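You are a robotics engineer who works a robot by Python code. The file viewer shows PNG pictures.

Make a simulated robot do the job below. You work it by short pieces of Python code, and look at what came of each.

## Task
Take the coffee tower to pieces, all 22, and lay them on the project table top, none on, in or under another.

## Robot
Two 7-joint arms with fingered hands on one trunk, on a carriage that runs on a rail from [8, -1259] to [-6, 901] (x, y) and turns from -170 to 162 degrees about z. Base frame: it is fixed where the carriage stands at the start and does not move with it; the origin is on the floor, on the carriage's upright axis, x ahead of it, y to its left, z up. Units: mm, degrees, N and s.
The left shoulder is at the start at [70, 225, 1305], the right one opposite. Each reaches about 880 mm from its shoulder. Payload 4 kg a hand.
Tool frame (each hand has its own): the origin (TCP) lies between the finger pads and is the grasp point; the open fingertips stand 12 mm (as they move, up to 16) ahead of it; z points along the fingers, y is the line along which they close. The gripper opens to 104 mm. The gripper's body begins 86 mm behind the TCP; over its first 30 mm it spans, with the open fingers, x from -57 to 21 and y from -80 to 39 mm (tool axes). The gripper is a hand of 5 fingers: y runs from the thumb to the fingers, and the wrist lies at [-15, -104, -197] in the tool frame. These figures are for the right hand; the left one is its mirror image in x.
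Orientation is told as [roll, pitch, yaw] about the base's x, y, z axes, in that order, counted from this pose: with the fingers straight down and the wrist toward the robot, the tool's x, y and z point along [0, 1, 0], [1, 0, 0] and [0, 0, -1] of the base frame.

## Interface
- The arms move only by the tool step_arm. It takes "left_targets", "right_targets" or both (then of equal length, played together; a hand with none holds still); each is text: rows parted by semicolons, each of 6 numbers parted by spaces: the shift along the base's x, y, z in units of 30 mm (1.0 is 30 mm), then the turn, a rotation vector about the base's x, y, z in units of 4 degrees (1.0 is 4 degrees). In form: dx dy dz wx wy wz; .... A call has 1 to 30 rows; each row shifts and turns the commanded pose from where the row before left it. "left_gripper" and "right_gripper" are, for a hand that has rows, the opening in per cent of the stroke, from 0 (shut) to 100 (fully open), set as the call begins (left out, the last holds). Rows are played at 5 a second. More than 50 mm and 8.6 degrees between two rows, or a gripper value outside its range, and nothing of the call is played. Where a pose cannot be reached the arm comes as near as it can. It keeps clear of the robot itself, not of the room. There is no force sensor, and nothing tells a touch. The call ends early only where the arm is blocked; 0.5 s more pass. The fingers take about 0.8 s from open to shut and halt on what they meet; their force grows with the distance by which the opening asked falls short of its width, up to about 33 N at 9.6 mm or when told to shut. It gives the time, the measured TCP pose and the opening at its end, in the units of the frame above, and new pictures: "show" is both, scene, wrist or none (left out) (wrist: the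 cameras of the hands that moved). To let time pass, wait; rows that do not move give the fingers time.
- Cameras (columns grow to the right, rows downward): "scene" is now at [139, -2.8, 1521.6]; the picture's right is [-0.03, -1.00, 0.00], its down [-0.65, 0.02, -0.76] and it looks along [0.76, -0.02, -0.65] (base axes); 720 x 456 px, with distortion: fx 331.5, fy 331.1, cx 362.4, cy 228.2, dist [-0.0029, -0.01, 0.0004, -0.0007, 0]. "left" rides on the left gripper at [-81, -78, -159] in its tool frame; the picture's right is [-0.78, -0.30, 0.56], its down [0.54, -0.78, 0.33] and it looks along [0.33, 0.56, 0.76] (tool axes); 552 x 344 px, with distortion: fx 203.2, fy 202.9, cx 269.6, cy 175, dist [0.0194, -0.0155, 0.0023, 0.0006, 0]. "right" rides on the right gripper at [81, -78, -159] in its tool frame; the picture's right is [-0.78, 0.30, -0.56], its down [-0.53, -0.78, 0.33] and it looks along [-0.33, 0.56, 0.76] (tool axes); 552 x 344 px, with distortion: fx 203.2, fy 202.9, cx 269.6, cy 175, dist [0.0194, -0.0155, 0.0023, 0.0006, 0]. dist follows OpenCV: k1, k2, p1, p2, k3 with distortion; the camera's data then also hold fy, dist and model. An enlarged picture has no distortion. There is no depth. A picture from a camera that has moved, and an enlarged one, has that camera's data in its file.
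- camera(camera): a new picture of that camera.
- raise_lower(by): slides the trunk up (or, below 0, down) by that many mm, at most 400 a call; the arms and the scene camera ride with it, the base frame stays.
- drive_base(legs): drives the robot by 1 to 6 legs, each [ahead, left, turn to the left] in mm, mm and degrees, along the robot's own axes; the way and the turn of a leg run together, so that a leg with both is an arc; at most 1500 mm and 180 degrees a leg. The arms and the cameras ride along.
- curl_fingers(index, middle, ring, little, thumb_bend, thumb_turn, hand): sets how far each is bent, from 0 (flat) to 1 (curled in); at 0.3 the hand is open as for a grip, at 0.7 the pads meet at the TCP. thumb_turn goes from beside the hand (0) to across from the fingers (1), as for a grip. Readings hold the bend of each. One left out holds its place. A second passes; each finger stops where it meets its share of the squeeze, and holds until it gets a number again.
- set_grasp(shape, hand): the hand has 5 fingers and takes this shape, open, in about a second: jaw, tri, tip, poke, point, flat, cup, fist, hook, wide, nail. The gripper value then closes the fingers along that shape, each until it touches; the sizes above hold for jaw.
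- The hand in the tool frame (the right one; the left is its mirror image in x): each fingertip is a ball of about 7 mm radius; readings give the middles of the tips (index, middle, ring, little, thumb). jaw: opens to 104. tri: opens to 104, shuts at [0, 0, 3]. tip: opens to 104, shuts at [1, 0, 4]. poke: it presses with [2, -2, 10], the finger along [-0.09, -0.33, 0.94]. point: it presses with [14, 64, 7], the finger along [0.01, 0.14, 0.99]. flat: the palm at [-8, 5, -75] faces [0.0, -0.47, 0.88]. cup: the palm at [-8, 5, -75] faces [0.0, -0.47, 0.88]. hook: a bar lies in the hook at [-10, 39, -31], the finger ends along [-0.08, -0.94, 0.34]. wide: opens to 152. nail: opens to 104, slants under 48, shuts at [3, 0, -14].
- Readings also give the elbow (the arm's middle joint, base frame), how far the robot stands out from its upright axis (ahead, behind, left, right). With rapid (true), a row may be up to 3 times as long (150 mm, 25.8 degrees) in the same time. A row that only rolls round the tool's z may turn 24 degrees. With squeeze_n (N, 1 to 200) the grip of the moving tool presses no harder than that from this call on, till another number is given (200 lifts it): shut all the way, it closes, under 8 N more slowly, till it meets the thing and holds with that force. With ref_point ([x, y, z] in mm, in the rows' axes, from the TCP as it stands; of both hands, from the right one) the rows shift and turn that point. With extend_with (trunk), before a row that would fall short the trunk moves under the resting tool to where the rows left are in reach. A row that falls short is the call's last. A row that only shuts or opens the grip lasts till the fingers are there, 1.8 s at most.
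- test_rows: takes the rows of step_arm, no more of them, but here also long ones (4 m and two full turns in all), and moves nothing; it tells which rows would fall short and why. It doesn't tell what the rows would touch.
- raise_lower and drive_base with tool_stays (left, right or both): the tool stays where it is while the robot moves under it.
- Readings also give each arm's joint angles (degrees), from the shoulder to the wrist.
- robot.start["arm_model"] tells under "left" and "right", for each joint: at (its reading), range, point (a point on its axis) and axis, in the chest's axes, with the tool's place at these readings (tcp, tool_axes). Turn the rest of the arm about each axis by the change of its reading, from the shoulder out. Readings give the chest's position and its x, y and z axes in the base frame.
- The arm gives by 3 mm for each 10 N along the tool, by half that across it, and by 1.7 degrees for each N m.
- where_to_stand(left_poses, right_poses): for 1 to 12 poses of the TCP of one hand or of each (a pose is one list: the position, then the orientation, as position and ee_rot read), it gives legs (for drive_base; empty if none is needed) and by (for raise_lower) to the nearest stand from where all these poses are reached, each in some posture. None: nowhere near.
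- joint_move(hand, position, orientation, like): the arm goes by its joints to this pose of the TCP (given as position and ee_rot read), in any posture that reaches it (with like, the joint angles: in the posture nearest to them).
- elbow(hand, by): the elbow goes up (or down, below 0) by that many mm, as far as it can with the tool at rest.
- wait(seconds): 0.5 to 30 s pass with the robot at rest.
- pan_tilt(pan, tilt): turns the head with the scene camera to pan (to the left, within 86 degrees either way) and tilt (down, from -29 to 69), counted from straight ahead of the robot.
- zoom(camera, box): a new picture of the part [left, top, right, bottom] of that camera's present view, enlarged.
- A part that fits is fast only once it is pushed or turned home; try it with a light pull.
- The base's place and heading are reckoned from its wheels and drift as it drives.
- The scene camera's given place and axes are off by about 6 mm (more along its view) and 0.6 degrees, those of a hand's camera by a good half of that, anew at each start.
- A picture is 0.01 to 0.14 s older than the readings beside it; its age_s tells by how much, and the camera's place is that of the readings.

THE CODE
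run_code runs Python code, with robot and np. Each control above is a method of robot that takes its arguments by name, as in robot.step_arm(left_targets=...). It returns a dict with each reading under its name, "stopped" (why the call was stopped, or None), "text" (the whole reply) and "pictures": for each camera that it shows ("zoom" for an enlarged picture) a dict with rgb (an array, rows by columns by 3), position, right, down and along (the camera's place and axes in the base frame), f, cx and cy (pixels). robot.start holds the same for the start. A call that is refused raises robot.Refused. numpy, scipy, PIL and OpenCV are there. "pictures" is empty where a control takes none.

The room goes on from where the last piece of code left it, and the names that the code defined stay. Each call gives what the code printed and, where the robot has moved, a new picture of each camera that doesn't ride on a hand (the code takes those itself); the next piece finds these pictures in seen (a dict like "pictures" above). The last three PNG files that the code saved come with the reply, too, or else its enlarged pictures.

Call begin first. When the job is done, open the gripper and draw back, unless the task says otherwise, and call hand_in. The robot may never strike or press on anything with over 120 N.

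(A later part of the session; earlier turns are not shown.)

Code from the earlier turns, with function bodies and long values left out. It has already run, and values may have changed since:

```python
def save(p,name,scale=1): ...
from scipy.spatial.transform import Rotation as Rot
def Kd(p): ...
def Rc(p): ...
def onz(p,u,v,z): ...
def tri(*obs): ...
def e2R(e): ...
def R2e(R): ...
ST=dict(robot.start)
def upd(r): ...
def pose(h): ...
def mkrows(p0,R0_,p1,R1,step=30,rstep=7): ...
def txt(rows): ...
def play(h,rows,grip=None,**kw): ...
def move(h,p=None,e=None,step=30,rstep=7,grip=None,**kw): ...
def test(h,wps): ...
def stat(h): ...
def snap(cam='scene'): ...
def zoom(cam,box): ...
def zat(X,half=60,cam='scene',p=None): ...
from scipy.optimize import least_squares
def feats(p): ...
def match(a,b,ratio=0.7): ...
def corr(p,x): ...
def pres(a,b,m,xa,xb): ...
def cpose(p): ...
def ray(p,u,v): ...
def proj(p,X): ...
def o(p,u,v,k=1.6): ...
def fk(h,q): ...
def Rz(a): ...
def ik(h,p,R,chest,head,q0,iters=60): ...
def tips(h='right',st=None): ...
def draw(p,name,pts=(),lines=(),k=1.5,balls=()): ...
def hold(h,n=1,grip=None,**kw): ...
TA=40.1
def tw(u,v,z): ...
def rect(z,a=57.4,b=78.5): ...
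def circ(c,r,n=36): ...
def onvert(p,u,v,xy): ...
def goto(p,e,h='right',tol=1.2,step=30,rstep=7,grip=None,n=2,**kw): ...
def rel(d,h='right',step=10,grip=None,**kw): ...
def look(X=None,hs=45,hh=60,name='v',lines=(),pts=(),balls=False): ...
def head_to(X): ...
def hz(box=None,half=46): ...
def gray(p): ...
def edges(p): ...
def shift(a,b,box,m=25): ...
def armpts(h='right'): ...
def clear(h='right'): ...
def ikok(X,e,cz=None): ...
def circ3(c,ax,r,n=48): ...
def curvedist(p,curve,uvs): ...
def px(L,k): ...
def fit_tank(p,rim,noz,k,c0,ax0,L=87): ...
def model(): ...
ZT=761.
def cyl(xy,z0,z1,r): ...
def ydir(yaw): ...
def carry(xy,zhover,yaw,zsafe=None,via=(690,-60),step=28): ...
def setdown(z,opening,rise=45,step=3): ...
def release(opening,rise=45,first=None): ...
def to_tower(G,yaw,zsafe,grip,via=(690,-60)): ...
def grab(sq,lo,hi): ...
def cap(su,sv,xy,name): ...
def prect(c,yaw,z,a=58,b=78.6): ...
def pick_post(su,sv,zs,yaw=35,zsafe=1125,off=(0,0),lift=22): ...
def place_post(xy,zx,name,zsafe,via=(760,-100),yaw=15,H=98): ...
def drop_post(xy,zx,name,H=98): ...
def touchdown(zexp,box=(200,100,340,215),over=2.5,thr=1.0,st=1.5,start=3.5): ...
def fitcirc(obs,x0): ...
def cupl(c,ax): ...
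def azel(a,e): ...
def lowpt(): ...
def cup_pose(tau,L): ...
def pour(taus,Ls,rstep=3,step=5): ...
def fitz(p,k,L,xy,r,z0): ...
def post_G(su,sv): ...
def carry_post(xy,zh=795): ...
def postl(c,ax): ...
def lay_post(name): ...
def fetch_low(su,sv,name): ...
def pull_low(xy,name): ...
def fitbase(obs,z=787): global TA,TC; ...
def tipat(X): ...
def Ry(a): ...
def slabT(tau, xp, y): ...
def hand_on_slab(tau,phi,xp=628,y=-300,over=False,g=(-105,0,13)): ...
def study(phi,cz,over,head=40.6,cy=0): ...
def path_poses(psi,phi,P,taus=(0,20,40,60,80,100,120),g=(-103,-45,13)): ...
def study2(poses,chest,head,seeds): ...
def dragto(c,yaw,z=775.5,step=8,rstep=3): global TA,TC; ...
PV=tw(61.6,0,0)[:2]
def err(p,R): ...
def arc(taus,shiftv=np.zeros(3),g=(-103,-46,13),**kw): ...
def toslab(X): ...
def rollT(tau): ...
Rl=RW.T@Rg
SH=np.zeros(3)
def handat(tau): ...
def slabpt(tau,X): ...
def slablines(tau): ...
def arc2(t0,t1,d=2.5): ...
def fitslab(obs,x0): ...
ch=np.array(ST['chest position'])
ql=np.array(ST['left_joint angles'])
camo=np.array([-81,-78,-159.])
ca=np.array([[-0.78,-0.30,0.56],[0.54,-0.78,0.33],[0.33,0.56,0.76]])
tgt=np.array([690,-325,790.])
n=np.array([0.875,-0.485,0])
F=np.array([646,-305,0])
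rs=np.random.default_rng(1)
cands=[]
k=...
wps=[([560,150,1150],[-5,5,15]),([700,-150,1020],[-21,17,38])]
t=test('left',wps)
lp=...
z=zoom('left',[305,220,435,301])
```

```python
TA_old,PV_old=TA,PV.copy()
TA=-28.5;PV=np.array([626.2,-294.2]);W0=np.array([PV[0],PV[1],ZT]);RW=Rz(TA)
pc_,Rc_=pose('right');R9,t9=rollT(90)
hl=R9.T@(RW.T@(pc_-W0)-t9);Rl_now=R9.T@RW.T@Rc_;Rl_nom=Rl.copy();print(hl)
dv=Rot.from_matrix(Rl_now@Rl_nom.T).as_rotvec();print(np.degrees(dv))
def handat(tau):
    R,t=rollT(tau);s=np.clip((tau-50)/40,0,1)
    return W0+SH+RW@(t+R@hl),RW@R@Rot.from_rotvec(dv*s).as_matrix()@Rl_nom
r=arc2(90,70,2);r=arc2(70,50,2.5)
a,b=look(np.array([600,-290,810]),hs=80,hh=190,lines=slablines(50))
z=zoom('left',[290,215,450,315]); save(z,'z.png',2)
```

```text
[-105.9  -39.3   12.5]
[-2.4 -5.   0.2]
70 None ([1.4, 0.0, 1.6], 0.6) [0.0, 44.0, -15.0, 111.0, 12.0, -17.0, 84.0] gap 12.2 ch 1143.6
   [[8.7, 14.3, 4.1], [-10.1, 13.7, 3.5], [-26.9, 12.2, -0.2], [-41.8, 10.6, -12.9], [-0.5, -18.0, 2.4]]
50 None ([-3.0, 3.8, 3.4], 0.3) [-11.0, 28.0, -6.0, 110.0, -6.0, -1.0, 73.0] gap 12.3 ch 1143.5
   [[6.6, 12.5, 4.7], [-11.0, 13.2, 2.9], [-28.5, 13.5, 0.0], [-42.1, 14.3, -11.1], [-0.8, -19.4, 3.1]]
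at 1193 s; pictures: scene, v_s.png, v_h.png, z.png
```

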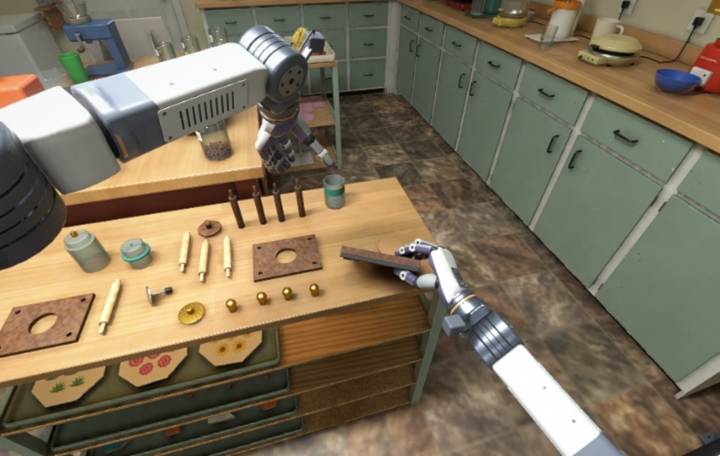

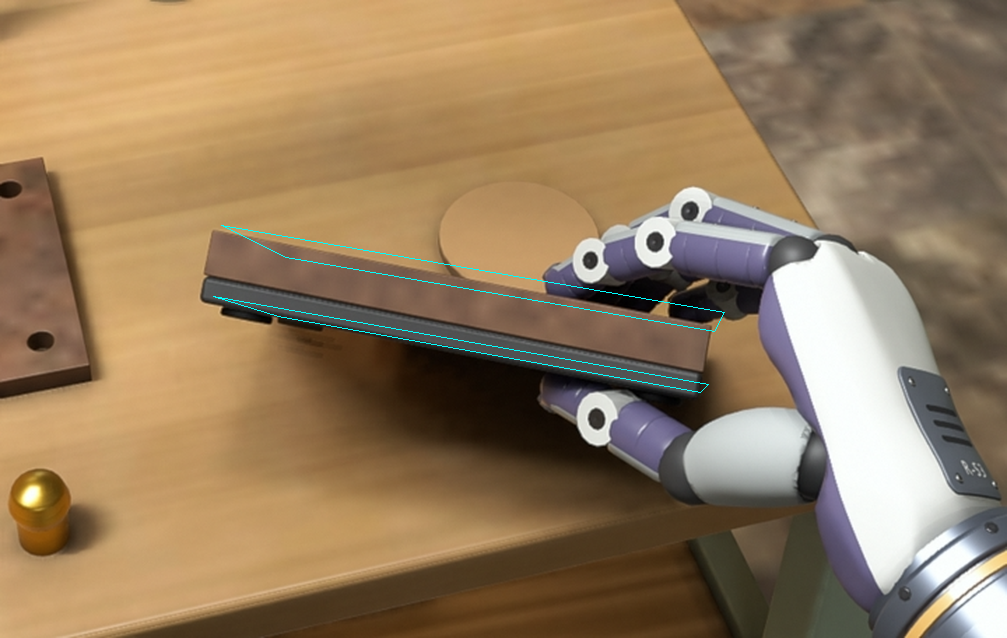

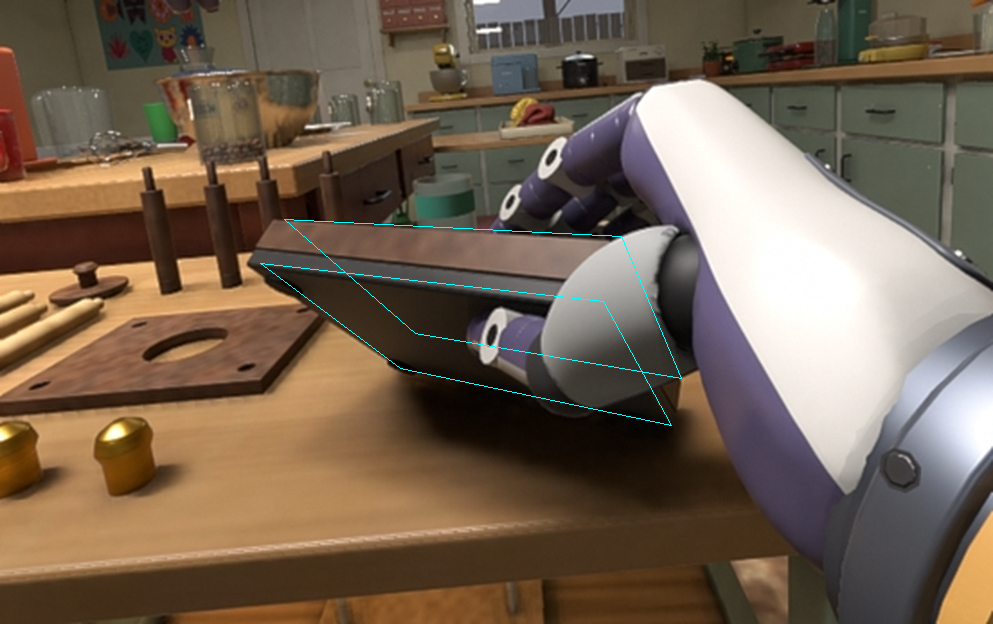

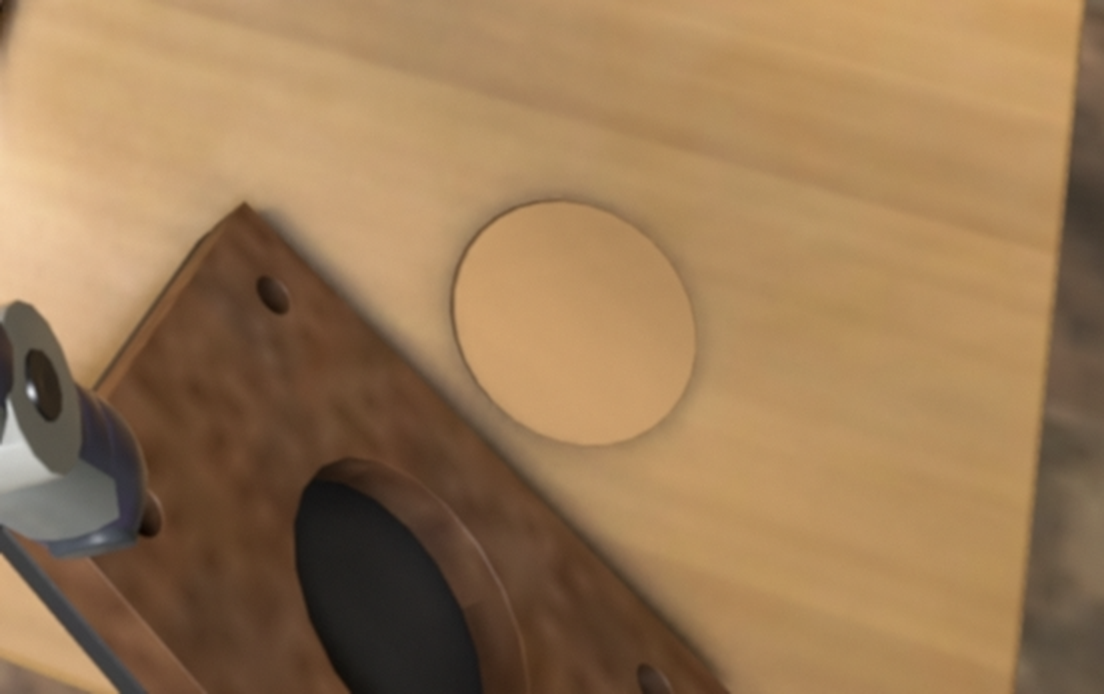

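```python
r=arc2(50,30,2);r=arc2(30,10,2)
print(tips().round(1), handat(0)[0])
a,b=look(np.array([560,-275,790]),hs=80,hh=190,lines=slablines(10)+[np.array([[541,-100,761],[541,-440,761]])])
```

```text
30 None ([-0.7, -2.1, -0.9], 0.5) [-13.0, 15.0, 0.0, 99.0, -17.0, 27.0, 60.0] gap 13.0 ch 1144.0
   [[0.2, 12.1, 2.8], [-11.0, 13.2, 2.9], [-26.5, 13.7, 0.0], [-43.9, 14.0, -12.3], [-2.2, -20.0, 2.8]]
10 None ([0.6, -1.5, -4.6], 0.4) [-9.0, 12.0, -0.0, 82.0, -14.0, 54.0, 40.0] gap 11.9 ch 1145.6
   [[7.1, 10.7, 4.0], [-11.6, 12.6, 2.6], [-27.6, 13.9, 0.6], [-43.9, 14.0, -12.3], [-1.8, -20.9, 2.8]]
[[ 519.9 -274.3  797.6]
 [ 527.9 -291.3  796.9]
 [ 533.9 -306.3  796. ]
 [ 530.5 -326.8  794.9]
 [ 518.3 -279.9  765.3]] [ 514.4 -278.2  773.5]
at 1198 s; pictures: scene, v_s.png, v_h.png
```

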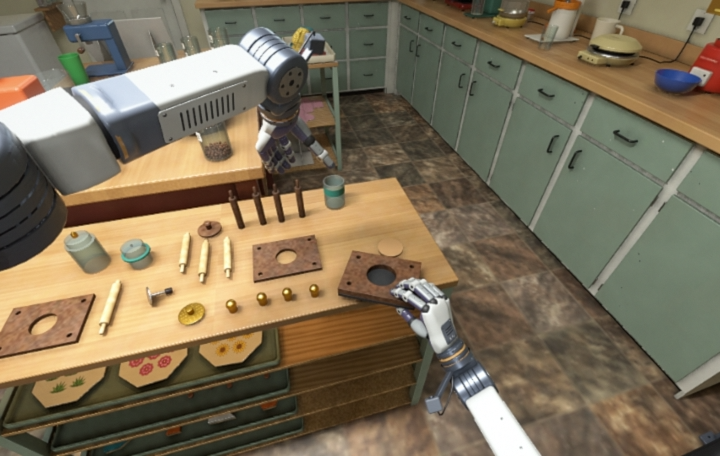

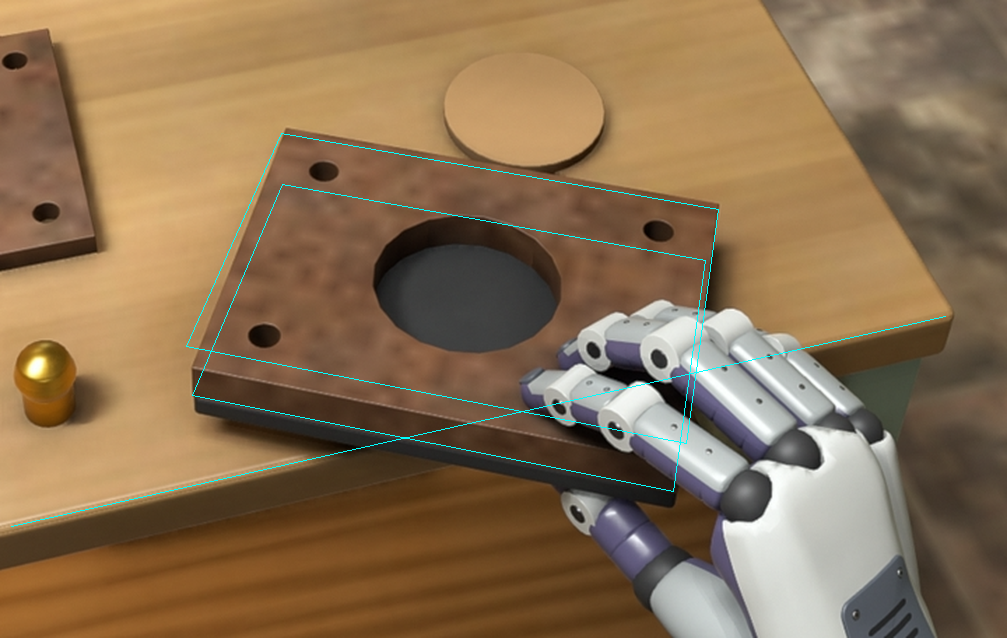

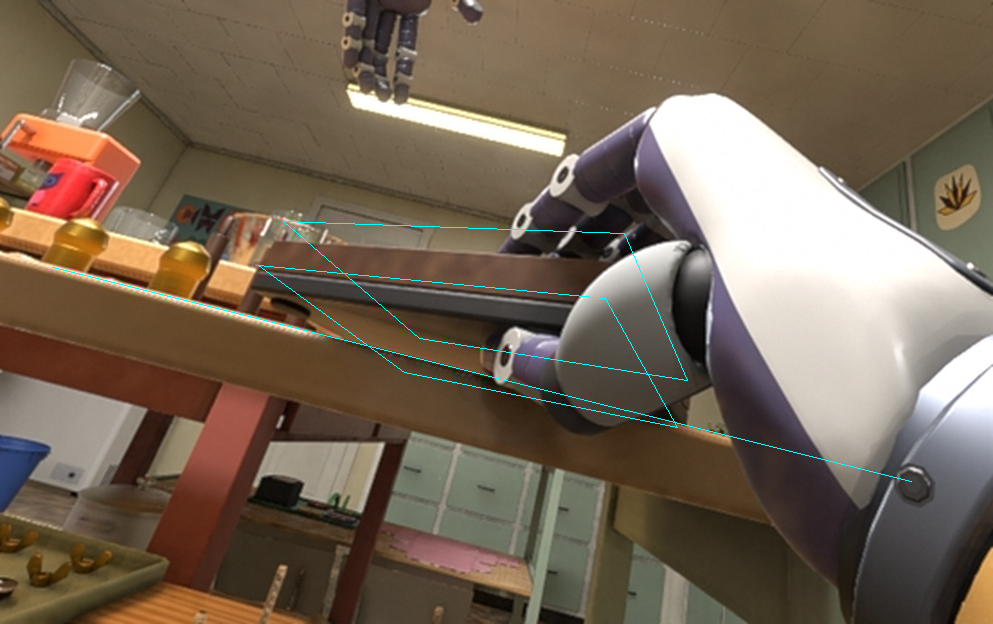

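```python
pe,Re=handat(0); pe=np.array([515.5,-279.0,778.0])
r=move('right',pe,Re,step=2,rstep=2); stat('right'); print(tips().round(1))
r=hold('right',3,squeeze_n=8,grip=0); print(tips().round(1))
r=hold('right',4,grip=55); stat('right'); print(tips().round(1))
a,b=look(np.array([560,-275,790]),hs=80,hh=190,lines=slablines(0)+[np.array([[541,-100,761],[541,-440,761]])])
```

```text
right [517.3, -281.8, 778.3] [39.6, -89.1, -10.1] gap 11.8 q [-5.4, 12.3, -1.1, 73.7, -14.5, 65.1, 32.9] elb [59.0, -377.0, 813.1] chest [0.7, -80.0, 1145.2] t 1199.8
[[ 517.  -273.6  790.3]
 [ 527.  -289.2  791.1]
 [ 530.7 -306.3  790.3]
 [ 529.1 -326.4  791.4]
 [ 518.5 -280.2  759.1]]
[[ 518.2 -275.   791.3]
 [ 525.8 -290.5  792. ]
 [ 531.2 -306.4  792.4]
 [ 529.1 -325.9  791.5]
 [ 519.4 -279.   757.7]]
right [516.9, -279.2, 779.3] [82.3, -88.9, -52.7] gap 56.6 q [-5.0, 12.0, -1.3, 73.4, -14.2, 65.2, 33.1] elb [63.8, -372.5, 811.5] chest [-0.0, -79.8, 1145.5] t 1202.7
[[ 518.6 -273.8  814.3]
 [ 527.2 -288.5  815. ]
 [ 530.3 -303.6  814.9]
 [ 528.6 -322.6  816.9]
 [ 518.6 -276.6  742.1]]
at 1203 s; pictures: scene, v_s.png, v_h.png
```

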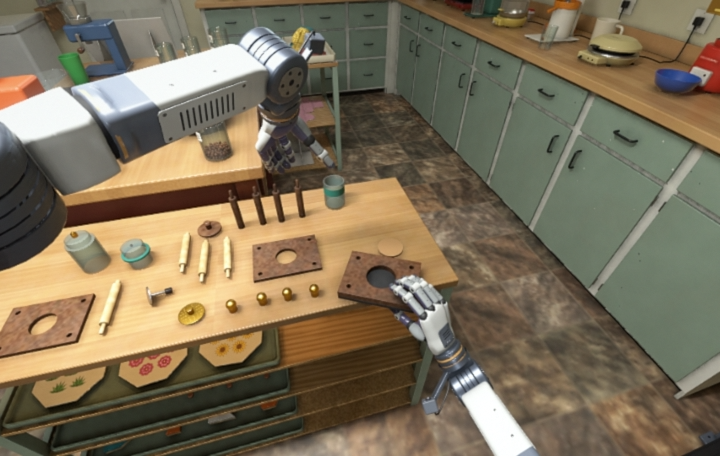

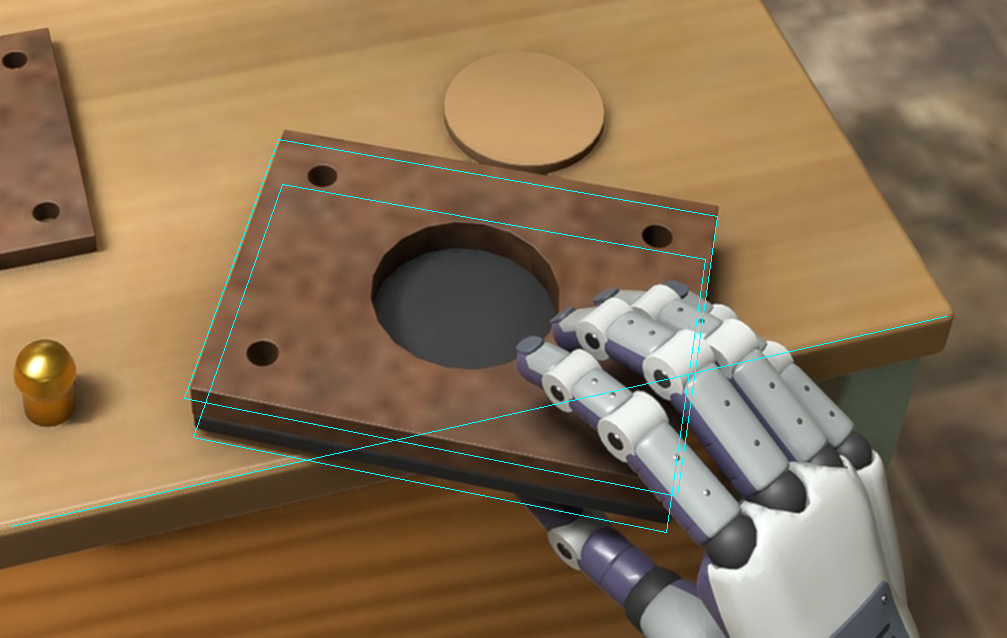

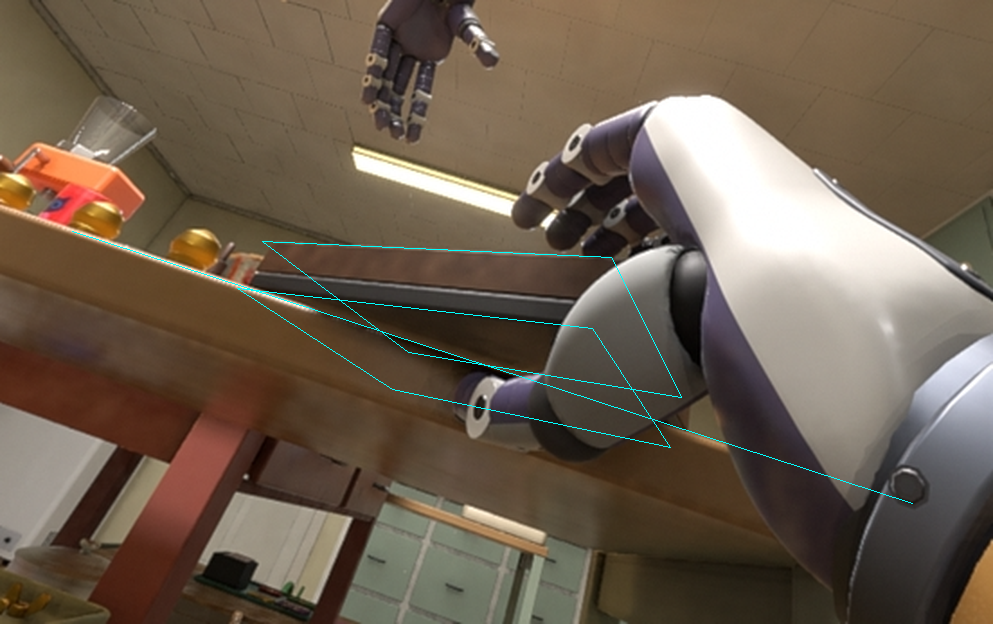

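```python
pc_,Rc_=pose('right');app=Rc_[:,2].copy();app[2]=0
r=move('right',pc_-100*app,None,step=15); stat('right')
r=move('left',[560,150,1150],[-5,5,15],step=35); r=move('left',[400,400,1200],[0,0,0],step=35); stat('left')
r=move('right',[430,-360,920],None,step=30); stat('right')
a=zat([620,-290,775],half=70); save(a,'a.png',1.6)
print(test('right',[([520,-380,950],[0,-50,35]),([660,-330,900],[0,0,40]),([677,-326,775],[0,0,40]),([810,-345,775],[0,0,40])]))
```

```text
right [430.6, -330.6, 779.9] [80.9, -88.9, -51.3] gap 56.6 q [-18.8, 16.6, 3.7, 82.1, -10.4, 70.2, 34.7] elb [-13.7, -402.9, 830.5] chest [-0.2, -79.9, 1145.5] t 1204.5
left [399.4, 403.0, 1204.9] [0.2, 0.0, -0.1] gap 104.0 q [132.0, 88.2, -83.2, 104.2, 93.2, -101.3, 15.9] elb [85.6, 483.9, 1166.3] chest [0.3, -80.0, 1144.2] t 1210.3
right [431.8, -358.3, 918.7] [74.9, -88.8, -45.2] gap 56.6 q [-27.1, 24.3, 11.6, 109.1, -5.2, 50.6, 42.7] elb [-49.5, -446.8, 861.5] chest [0.2, -79.9, 1144.1] t 1211.8
right hand would fall short: row 4 (row 4: the arm is stretched; short by 36.0 mm and 0.0 degrees; no clear posture reaches the last pose from here; with extend_with the robot looks for a place from which the rows are in reach)
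right fingertips at the last pose, as now bent (base frame): [[832.0, -318.0, 772.0], [844.0, -331.0, 772.0], [855.0, -344.0, 776.0], [866.0, -353.0, 788.0], [781.0, -369.0, 772.0]]
at 1212 s; pictures: scene, a.png
```

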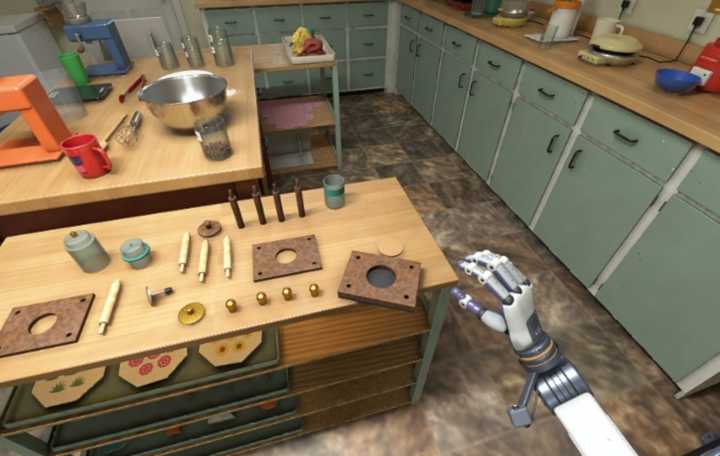

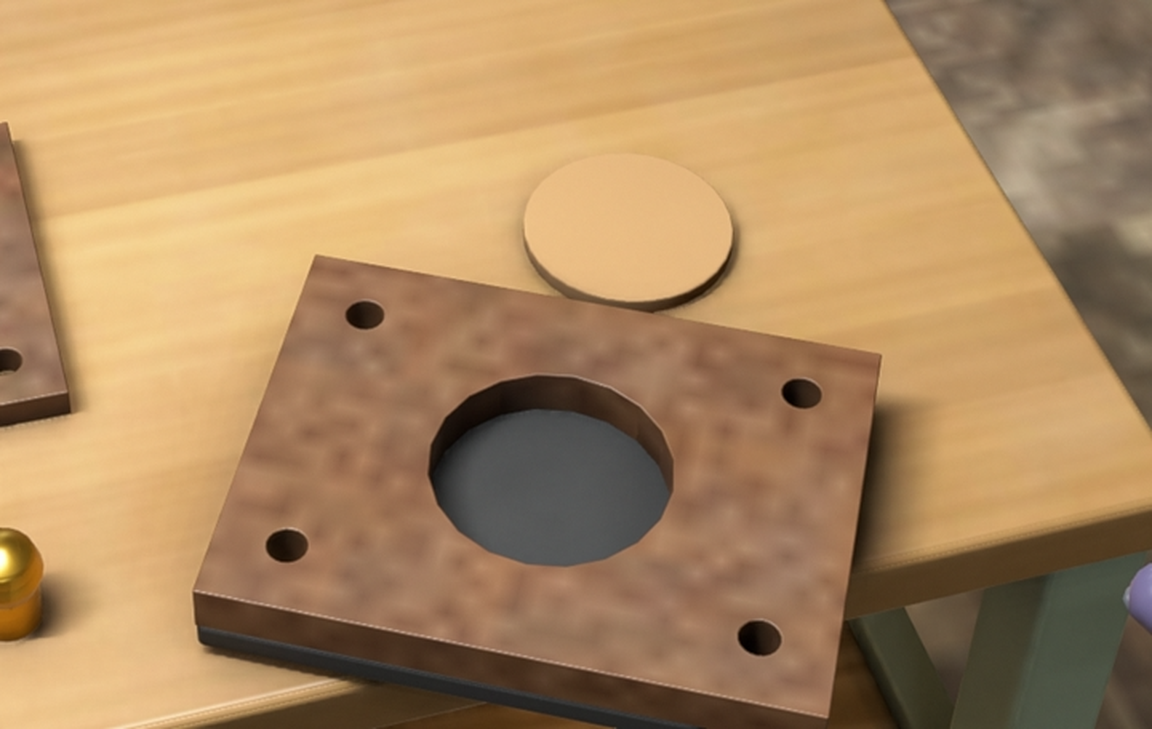

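```python
TC=np.array([573.,-266.])
fitbase([(a,1.6,1,-1,(316,255)),(a,1.6,1,1,(881,354)),(a,1.6,-1,1,(828,718)),(a,1.6,-1,-1,(194,592))])
pts_=np.array([onz(*o(a,*uv),766.5) for uv in [(524,228),(733,232),(628,153),(630,304)]]);print(pts_.round(1))
s=least_squares(lambda x:np.linalg.norm(pts_[:,:2]-x[:2],axis=1)-x[2],[677,-326,32]);CC=s.x[:2];print(s.x)
wps=[([520,-380,950],[0,-50,35]),([CC[0],CC[1],900],[0,0,40]),([CC[0],CC[1],775],[0,0,40]),([785,-345,775],[0,0,15])]
t=test('right',wps);print(t)
for p,e in wps[:2]:
    r=move('right',p,e,step=30); print(r['stopped']); stat('right')
```

```text
base [576.21, -267.64, -28.61] 1.8232234926522324
[[ 683.6 -293.6  766.5]
 [ 665.6 -354.4  766.5]
 [ 706.7 -334.7  766.5]
 [ 645.4 -314.6  766.5]]
[ 676.1 -324.4   32. ]
every row is in reach
right fingertips at the last pose, as now bent (base frame): [[816.0, -331.0, 772.0], [822.0, -348.0, 772.0], [826.0, -363.0, 776.0], [832.0, -376.0, 788.0], [748.0, -355.0, 772.0]]
None
right [519.2, -380.8, 950.2] [-0.1, -50.3, 35.4] gap 56.6 q [-23.2, 72.4, 7.2, 116.6, -1.3, 12.5, 68.1] elb [50.7, -628.9, 1043.9] chest [0.3, -79.7, 1144.1] t 1213.4
None
right [676.1, -323.6, 897.7] [-0.3, 0.2, 39.9] gap 56.6 q [100.0, 45.0, -115.4, 76.0, -67.1, 38.4, 161.5] elb [325.2, -528.9, 1182.0] chest [0.3, -79.7, 1144.1] t 1216.5
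at 1216 s; pictures: scene
```

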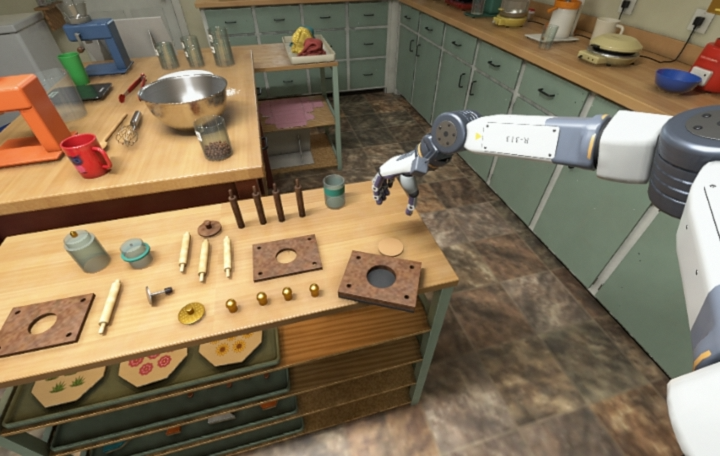

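```python
r=move('right',[600,-400,980],[0,-25,35],step=30); print(r['stopped']); stat('right')
ch=np.array(ST['chest position']);q=np.array(ST['right_joint angles'])
qf=q.copy();qf[4]+=180 if q[4]<0 else -180;qf[5]*=-1;qf[6]-=180
pt=[640,-380,980];et=[0,0,20]
qf,e_,_=ik('right',pt,e2R(et),ch,0.4,qf);print(qf.round(),e_)
try:
    r=upd(robot.joint_move(hand='right',position=pt,orientation=et,like=[float(x) for x in qf])); print(r['stopped']); stat('right')
except robot.Refused as ex: print('REF',ex)
```

```text
None
right [600.3, -400.3, 983.0] [0.2, -25.4, 34.9] gap 56.6 q [102.5, 77.3, -109.2, 102.4, -64.7, 22.5, 153.0] elb [166.2, -632.6, 1156.7] chest [0.8, -79.5, 1144.1] t 1218.0
[ 114.   56. -118.   91.   94.  -46.   15.] 0.010007726263496223
None
right [639.6, -380.9, 980.5] [-0.2, -0.2, 19.8] gap 56.6 q [114.8, 55.8, -120.1, 90.9, 94.3, -44.6, 15.2] elb [264.3, -574.5, 1224.2] chest [-0.2, -79.9, 1146.2] t 1222.2
at 1222 s; pictures: scene
```

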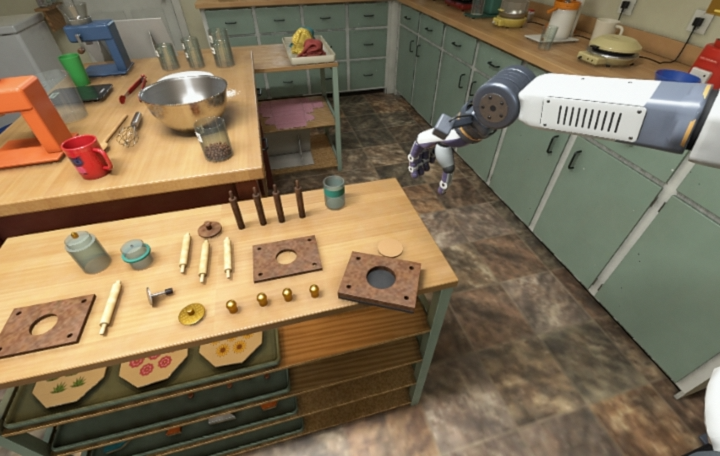

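```python
r=upd(robot.set_grasp(shape='tri',hand='right'))
r=upd(robot.elbow(hand='right',by=-60)); stat('right')
r=goto([CC[0],CC[1],870],[0,0,40],step=25,grip=80); print(r['stopped']); stat('right')
r=goto([CC[0],CC[1],790],[0,0,40],step=15); print(r['stopped']); stat('right'); print(ST['right_fingertips'])
th=np.linspace(0,2*np.pi,40);CL=lambda c,z=766.5:np.c_[c[0]+32*np.cos(th),c[1]+32*np.sin(th),np.full(40,z)]
a,b=look(np.array([CC[0],CC[1],775]),hs=60,hh=110,lines=[CL(CC)],balls=True)
```

```text
right [639.7, -381.0, 980.5] [-0.3, -0.2, 19.8] gap 95.9 q [98.6, 58.7, -96.2, 90.8, 85.3, -55.0, 15.0] elb [264.5, -582.6, 1167.6] chest [0.1, -79.6, 1142.2] t 1224.5
None
right [675.8, -324.0, 870.1] [0.1, 0.2, 40.2] gap 83.9 q [83.3, 46.9, -92.2, 74.9, 97.1, -46.0, -16.1] elb [315.8, -539.3, 1114.5] chest [0.3, -79.7, 1142.2] t 1226.9
None
right [677.6, -324.8, 790.3] [0.0, 0.1, 40.2] gap 83.9 q [74.6, 43.7, -92.1, 69.0, 96.9, -38.8, -21.0] elb [320.2, -522.6, 1077.4] chest [1.3, -79.3, 1146.9] t 1229.9
[[8.2, 49.1, 4.6], [-9.3, 49.0, 4.4], [-25.0, -6.4, -55.0], [-36.2, -8.0, -62.6], [-0.3, -48.6, 2.9]]
at 1230 s; pictures: scene, v_s.png, v_h.png
```

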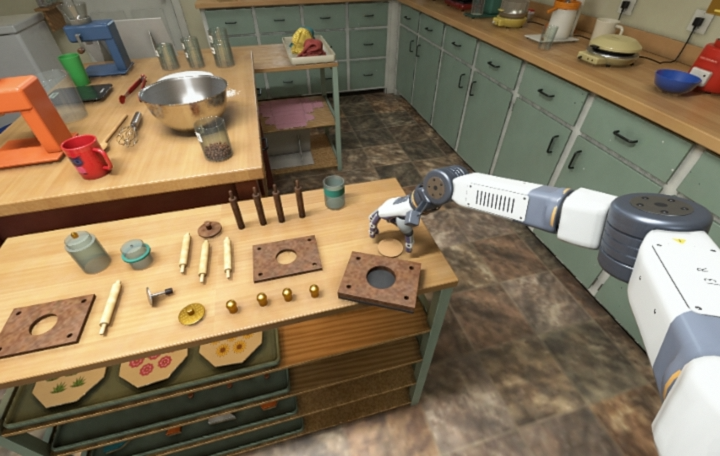

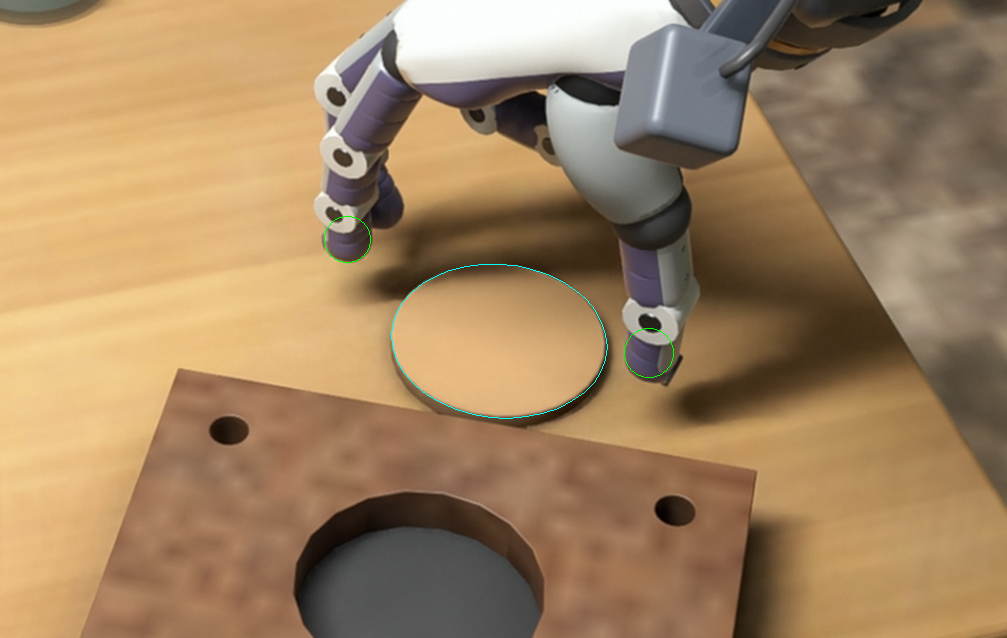

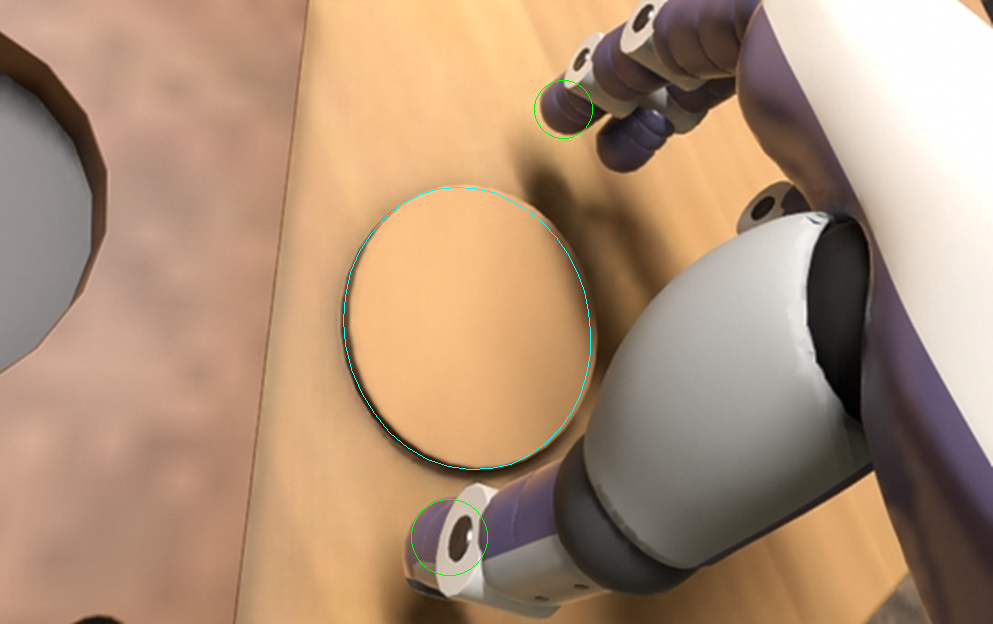

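```python
r=goto([CC[0]+0.5,CC[1]-0.5,774.0],[0,0,40],step=4); stat('right')
r=hold('right',6,grip=35,squeeze_n=6); stat('right'); print(ST['right_fingertips'])
r=rel([30,-6,0.5],step=6); stat('right'); print(ST['right_fingertips'])
P_=pose('right')[0]
a,b=look(np.array([P_[0],P_[1],775]),hs=60,hh=110,lines=[CL(P_)],balls=True)
```

```text
right [677.6, -324.6, 774.3] [-0.1, 0.1, 40.0] gap 83.9 q [72.7, 42.7, -91.6, 67.2, 96.9, -37.5, -22.3] elb [323.9, -516.3, 1069.5] chest [1.4, -79.3, 1146.9] t 1231.9
right [677.9, -324.6, 776.5] [-0.2, -0.1, 39.9] gap 44.4 q [72.9, 42.8, -91.6, 67.3, 96.9, -37.5, -22.1] elb [323.0, -519.4, 1068.5] chest [0.9, -79.2, 1146.9] t 1233.7
[[8.6, 27.9, 3.7], [-8.9, 29.9, 3.7], [-25.6, -7.6, -62.4], [-35.2, -7.1, -68.2], [0.6, -31.4, 2.4]]
right [708.7, -331.2, 777.6] [0.0, 0.0, 39.9] gap 44.0 q [72.0, 37.6, -87.9, 56.2, 101.5, -41.0, -30.7] elb [342.2, -494.6, 1063.4] chest [0.8, -79.2, 1146.9] t 1235.3
[[8.6, 27.9, 3.7], [-8.9, 29.9, 3.7], [-24.9, -4.1, -66.2], [-37.0, -6.3, -70.5], [1.3, -31.6, 3.1]]
at 1235 s; pictures: scene, v_s.png, v_h.png
```

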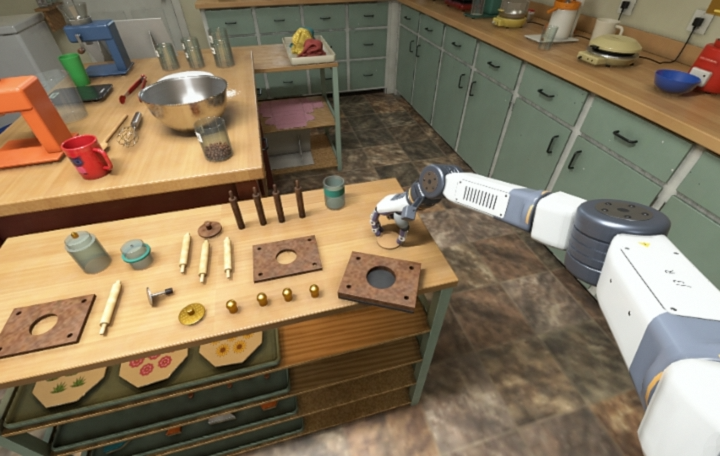

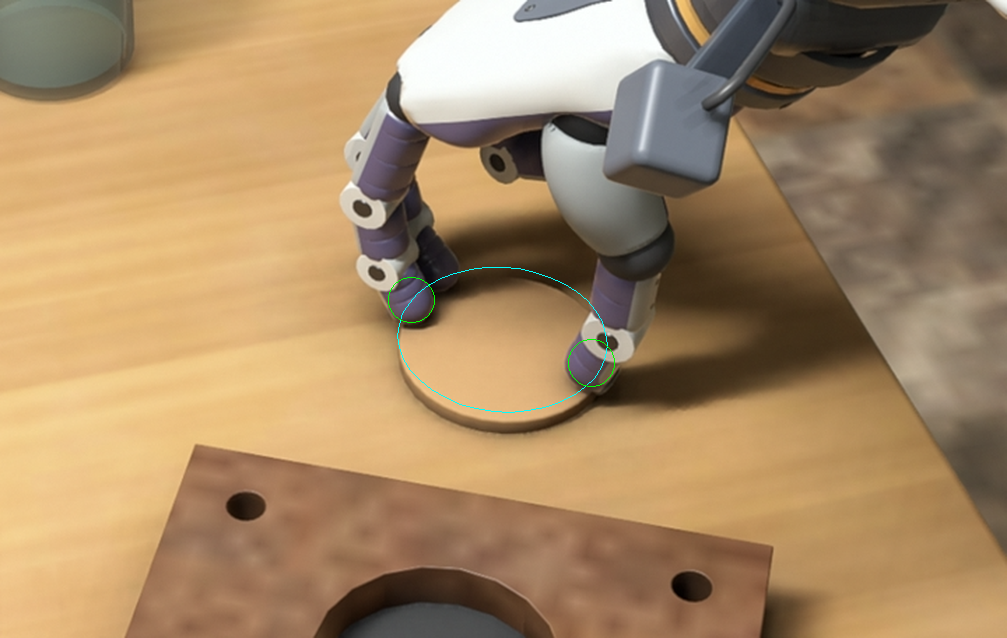

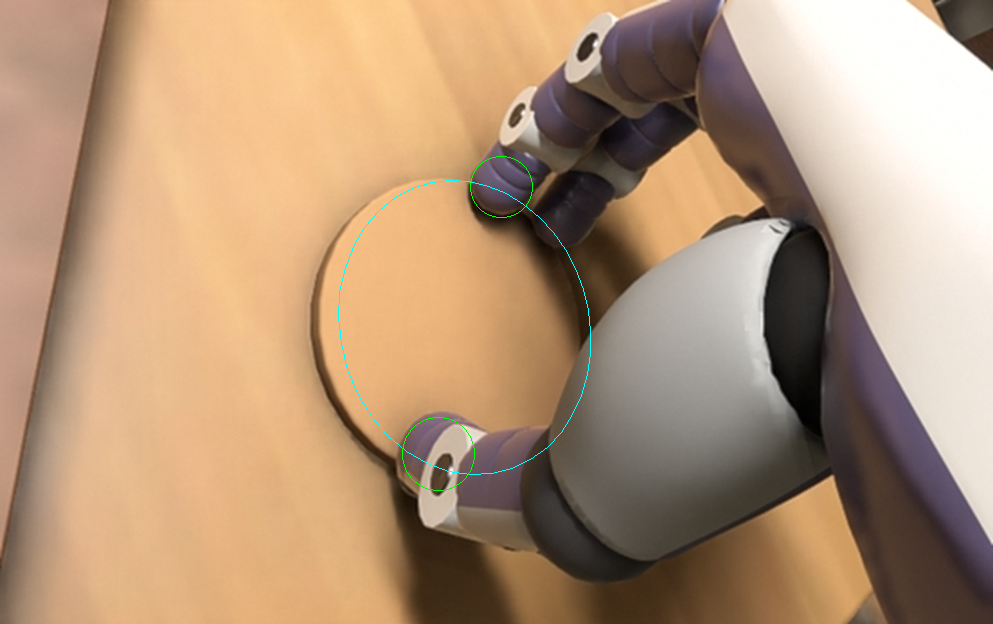

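```python
P_=pose('right')[0]
r=move('right',[792,-345,P_[2]],[0,0,14],step=7,rstep=2.5); print(r['stopped']); stat('right')
r=rel([0,0,5],step=2.5); r=hold('right',2,grip=70); r=rel([0,0,20],step=8)
r=move('right',[700,-360,900],[0,0,0],step=25); stat('right')
a=zat([690,-300,775],half=85); draw(a,'a.png',lines=[rect(787,61.6,82.5),CL((785,-345))],k=1.6)
```

```text
None
right [790.8, -344.5, 776.5] [0.1, 0.1, 14.0] gap 43.9 q [75.1, 20.8, -92.3, 27.8, 96.4, -37.6, -10.1] elb [388.5, -404.8, 1061.5] chest [-1.4, -79.7, 1146.1] t 1238.5
right [698.4, -357.5, 898.0] [0.0, 0.0, -0.3] gap 73.3 q [95.6, 45.3, -108.0, 80.4, 69.3, -48.3, 47.2] elb [322.9, -529.5, 1167.5] chest [0.4, -79.5, 1147.2] t 1243.5
at 1244 s; pictures: scene, a.png
```

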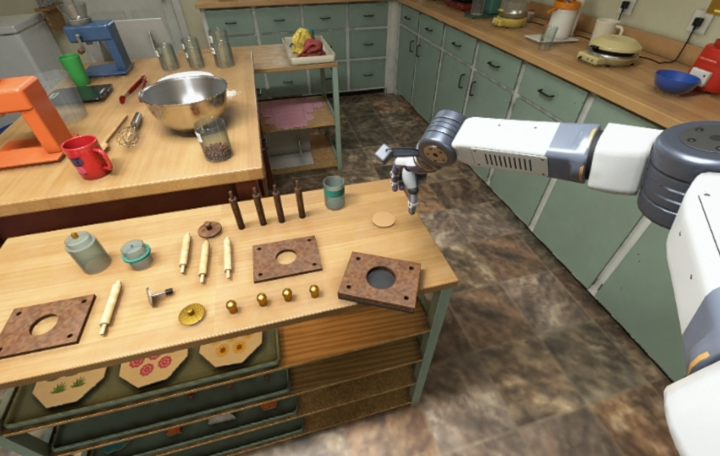

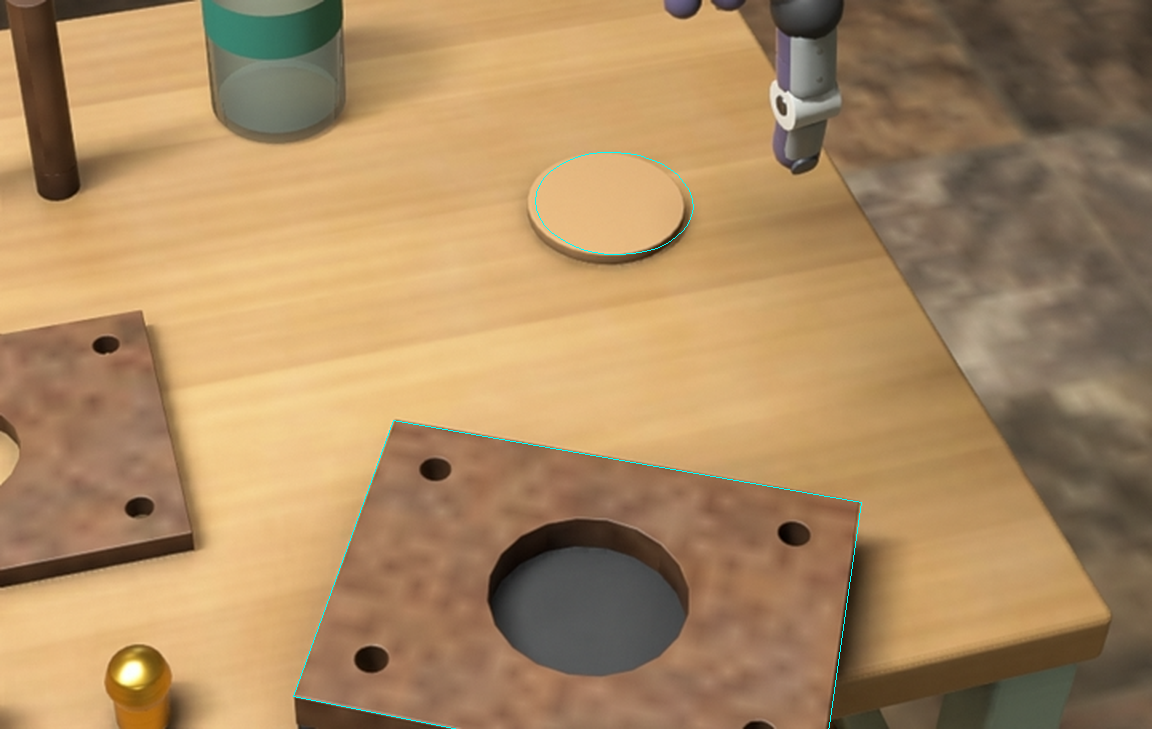

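```python
r=upd(robot.set_grasp(shape='wide',hand='right'))
pc=tw(0,-5,0)
print(test('right',[([pc[0],pc[1],880],[0,0,TA]),([pc[0],pc[1],774],[0,0,TA]),([650,-275,776],[0,0,-15])]))
r=goto([pc[0],pc[1],880],[0,0,TA],step=25,grip=100); print(r['stopped']); stat('right')
r=goto([pc[0],pc[1],798],[0,0,TA],step=15); print(r['stopped']); stat('right')
T=tips(); print([(Rz(-TA)@(t-[TC[0],TC[1],0])).round(1).tolist() for t in T])
a,b=look(np.array([TC[0],TC[1],790]),hs=75,hh=200,lines=[rect(787,61.6,82.5)],balls=True)
```

```text
every row is in reach
right fingertips at the last pose, as now bent (base frame): [[732.0, -292.0, 791.0], [726.0, -308.0, 789.0], [717.0, -324.0, 790.0], [708.0, -340.0, 808.0], [570.0, -256.0, 791.0]]
None
right [577.2, -264.1, 880.4] [0.0, -0.1, -28.8] gap 151.2 q [94.9, 39.6, -109.1, 107.9, 51.5, -81.1, 105.3] elb [345.3, -502.1, 1167.4] chest [-0.6, -79.8, 1148.0] t 1249.0
None
right [578.4, -262.3, 796.3] [-0.2, 0.4, -28.7] gap 151.2 q [86.3, 36.7, -112.5, 102.6, 43.5, -75.8, 109.8] elb [355.7, -490.2, 1124.8] chest [1.0, -79.4, 1151.0] t 1251.7
[[82.3, 11.4, 810.3], [81.3, -5.2, 808.4], [84.1, -22.6, 813.2], [76.4, -40.2, 834.0], [-82.5, 6.7, 812.1]]
at 1252 s; pictures: scene, v_s.png, v_h.png
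```

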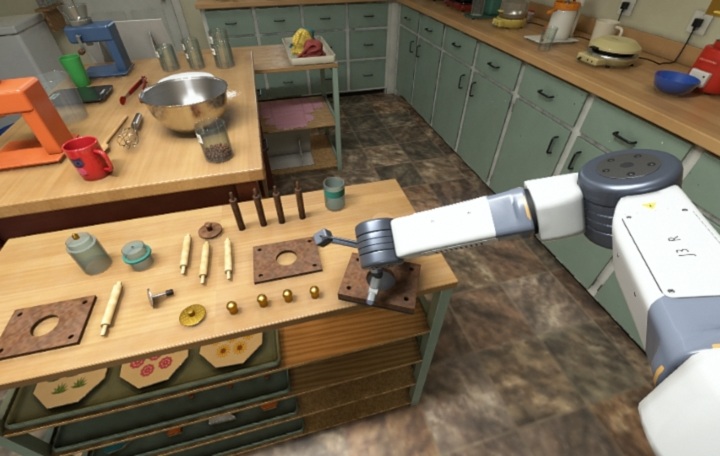

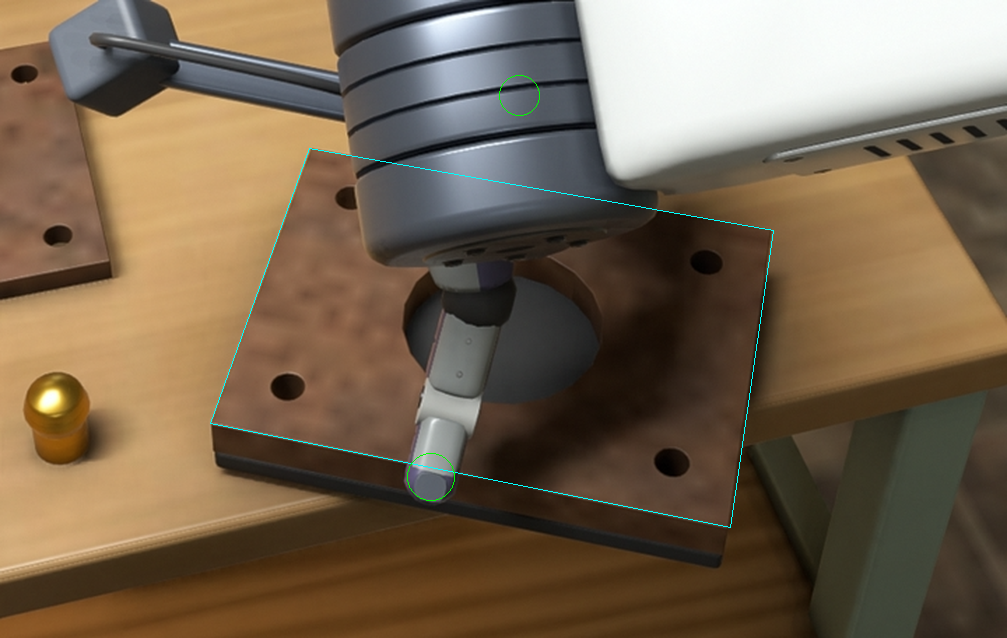

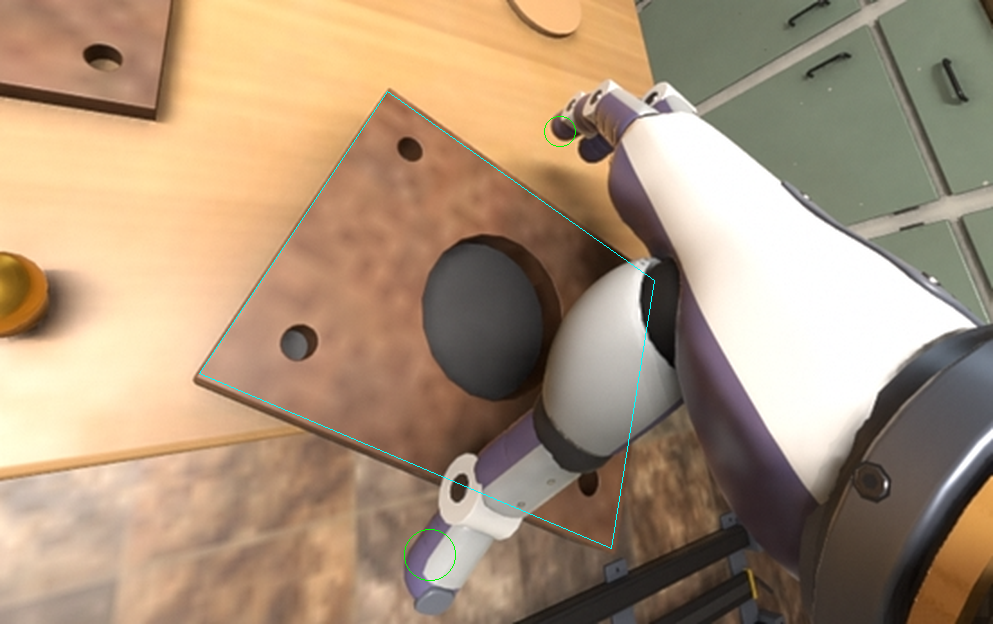

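```python
r=goto([pc[0],pc[1],774.5],[0,0,TA],step=6,n=1); stat('right')
r=hold('right',5,grip=0,squeeze_n=28); stat('right'); print(ST['right_fingertips'])
r=rel([0,0,2.5],step=2.5); print(ST['right_fingertips'])
P0_=pose('right')[0]
for i in range(3):
    r=rel([15,-3,0],step=4); print(r['stopped'],(pose('right')[0]-P0_).round(1),ST['right_ee_rot'],ST['right_fingertips'])
    if ST['right_fingertips'][4][1]<-76: break
TC=TC+(pose('right')[0]-P0_)[:2]
a,b=look(np.array([TC[0],TC[1],790]),hs=75,hh=200,lines=[rect(787,61.6,82.5)],balls=True)
```

```text
right [578.9, -262.8, 775.6] [-0.1, -0.1, -28.6] gap 151.2 q [83.6, 35.8, -112.9, 100.6, 40.7, -74.5, 111.0] elb [355.3, -485.0, 1111.7] chest [1.0, -79.5, 1151.0] t 1253.6
right [578.8, -262.0, 775.5] [0.1, 0.1, -28.5] gap 117.7 q [83.7, 36.1, -112.8, 100.6, 40.8, -74.0, 110.5] elb [355.6, -487.7, 1110.3] chest [-0.7, -80.0, 1151.6] t 1255.8
[[6.1, 65.2, -1.2], [-11.4, 63.8, 1.2], [-28.3, 63.7, -2.1], [-42.8, 56.4, -18.9], [-0.7, -70.2, -4.9]]
[[6.1, 65.2, -1.2], [-10.7, 64.4, 1.6], [-28.3, 63.7, -2.1], [-42.8, 56.4, -18.9], [-0.1, -70.0, -3.2]]
None [ 9.4 -1.7  0.9] [0.1, 0.3, -28.4] [[4.8, 63.0, 0.1], [-12.2, 62.0, 1.3], [-28.1, 61.8, -1.8], [-42.8, 56.4, -18.9], [1.0, -73.4, -4.2]]
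None [24.7 -5.   2.2] [0.2, 0.6, -28.3] [[5.2, 60.9, 0.1], [-10.5, 60.8, 3.6], [-28.0, 62.0, -1.5], [-42.8, 56.4, -18.9], [-2.4, -72.9, -4.5]]
None [39.7 -7.   3.7] [0.1, 0.9, -28.2] [[5.7, 60.2, 0.7], [-11.9, 60.7, 3.1], [-27.8, 60.2, 0.3], [-42.8, 56.4, -18.9], [0.3, -73.8, -5.3]]
at 1260 s; pictures: scene, v_s.png, v_h.png
```

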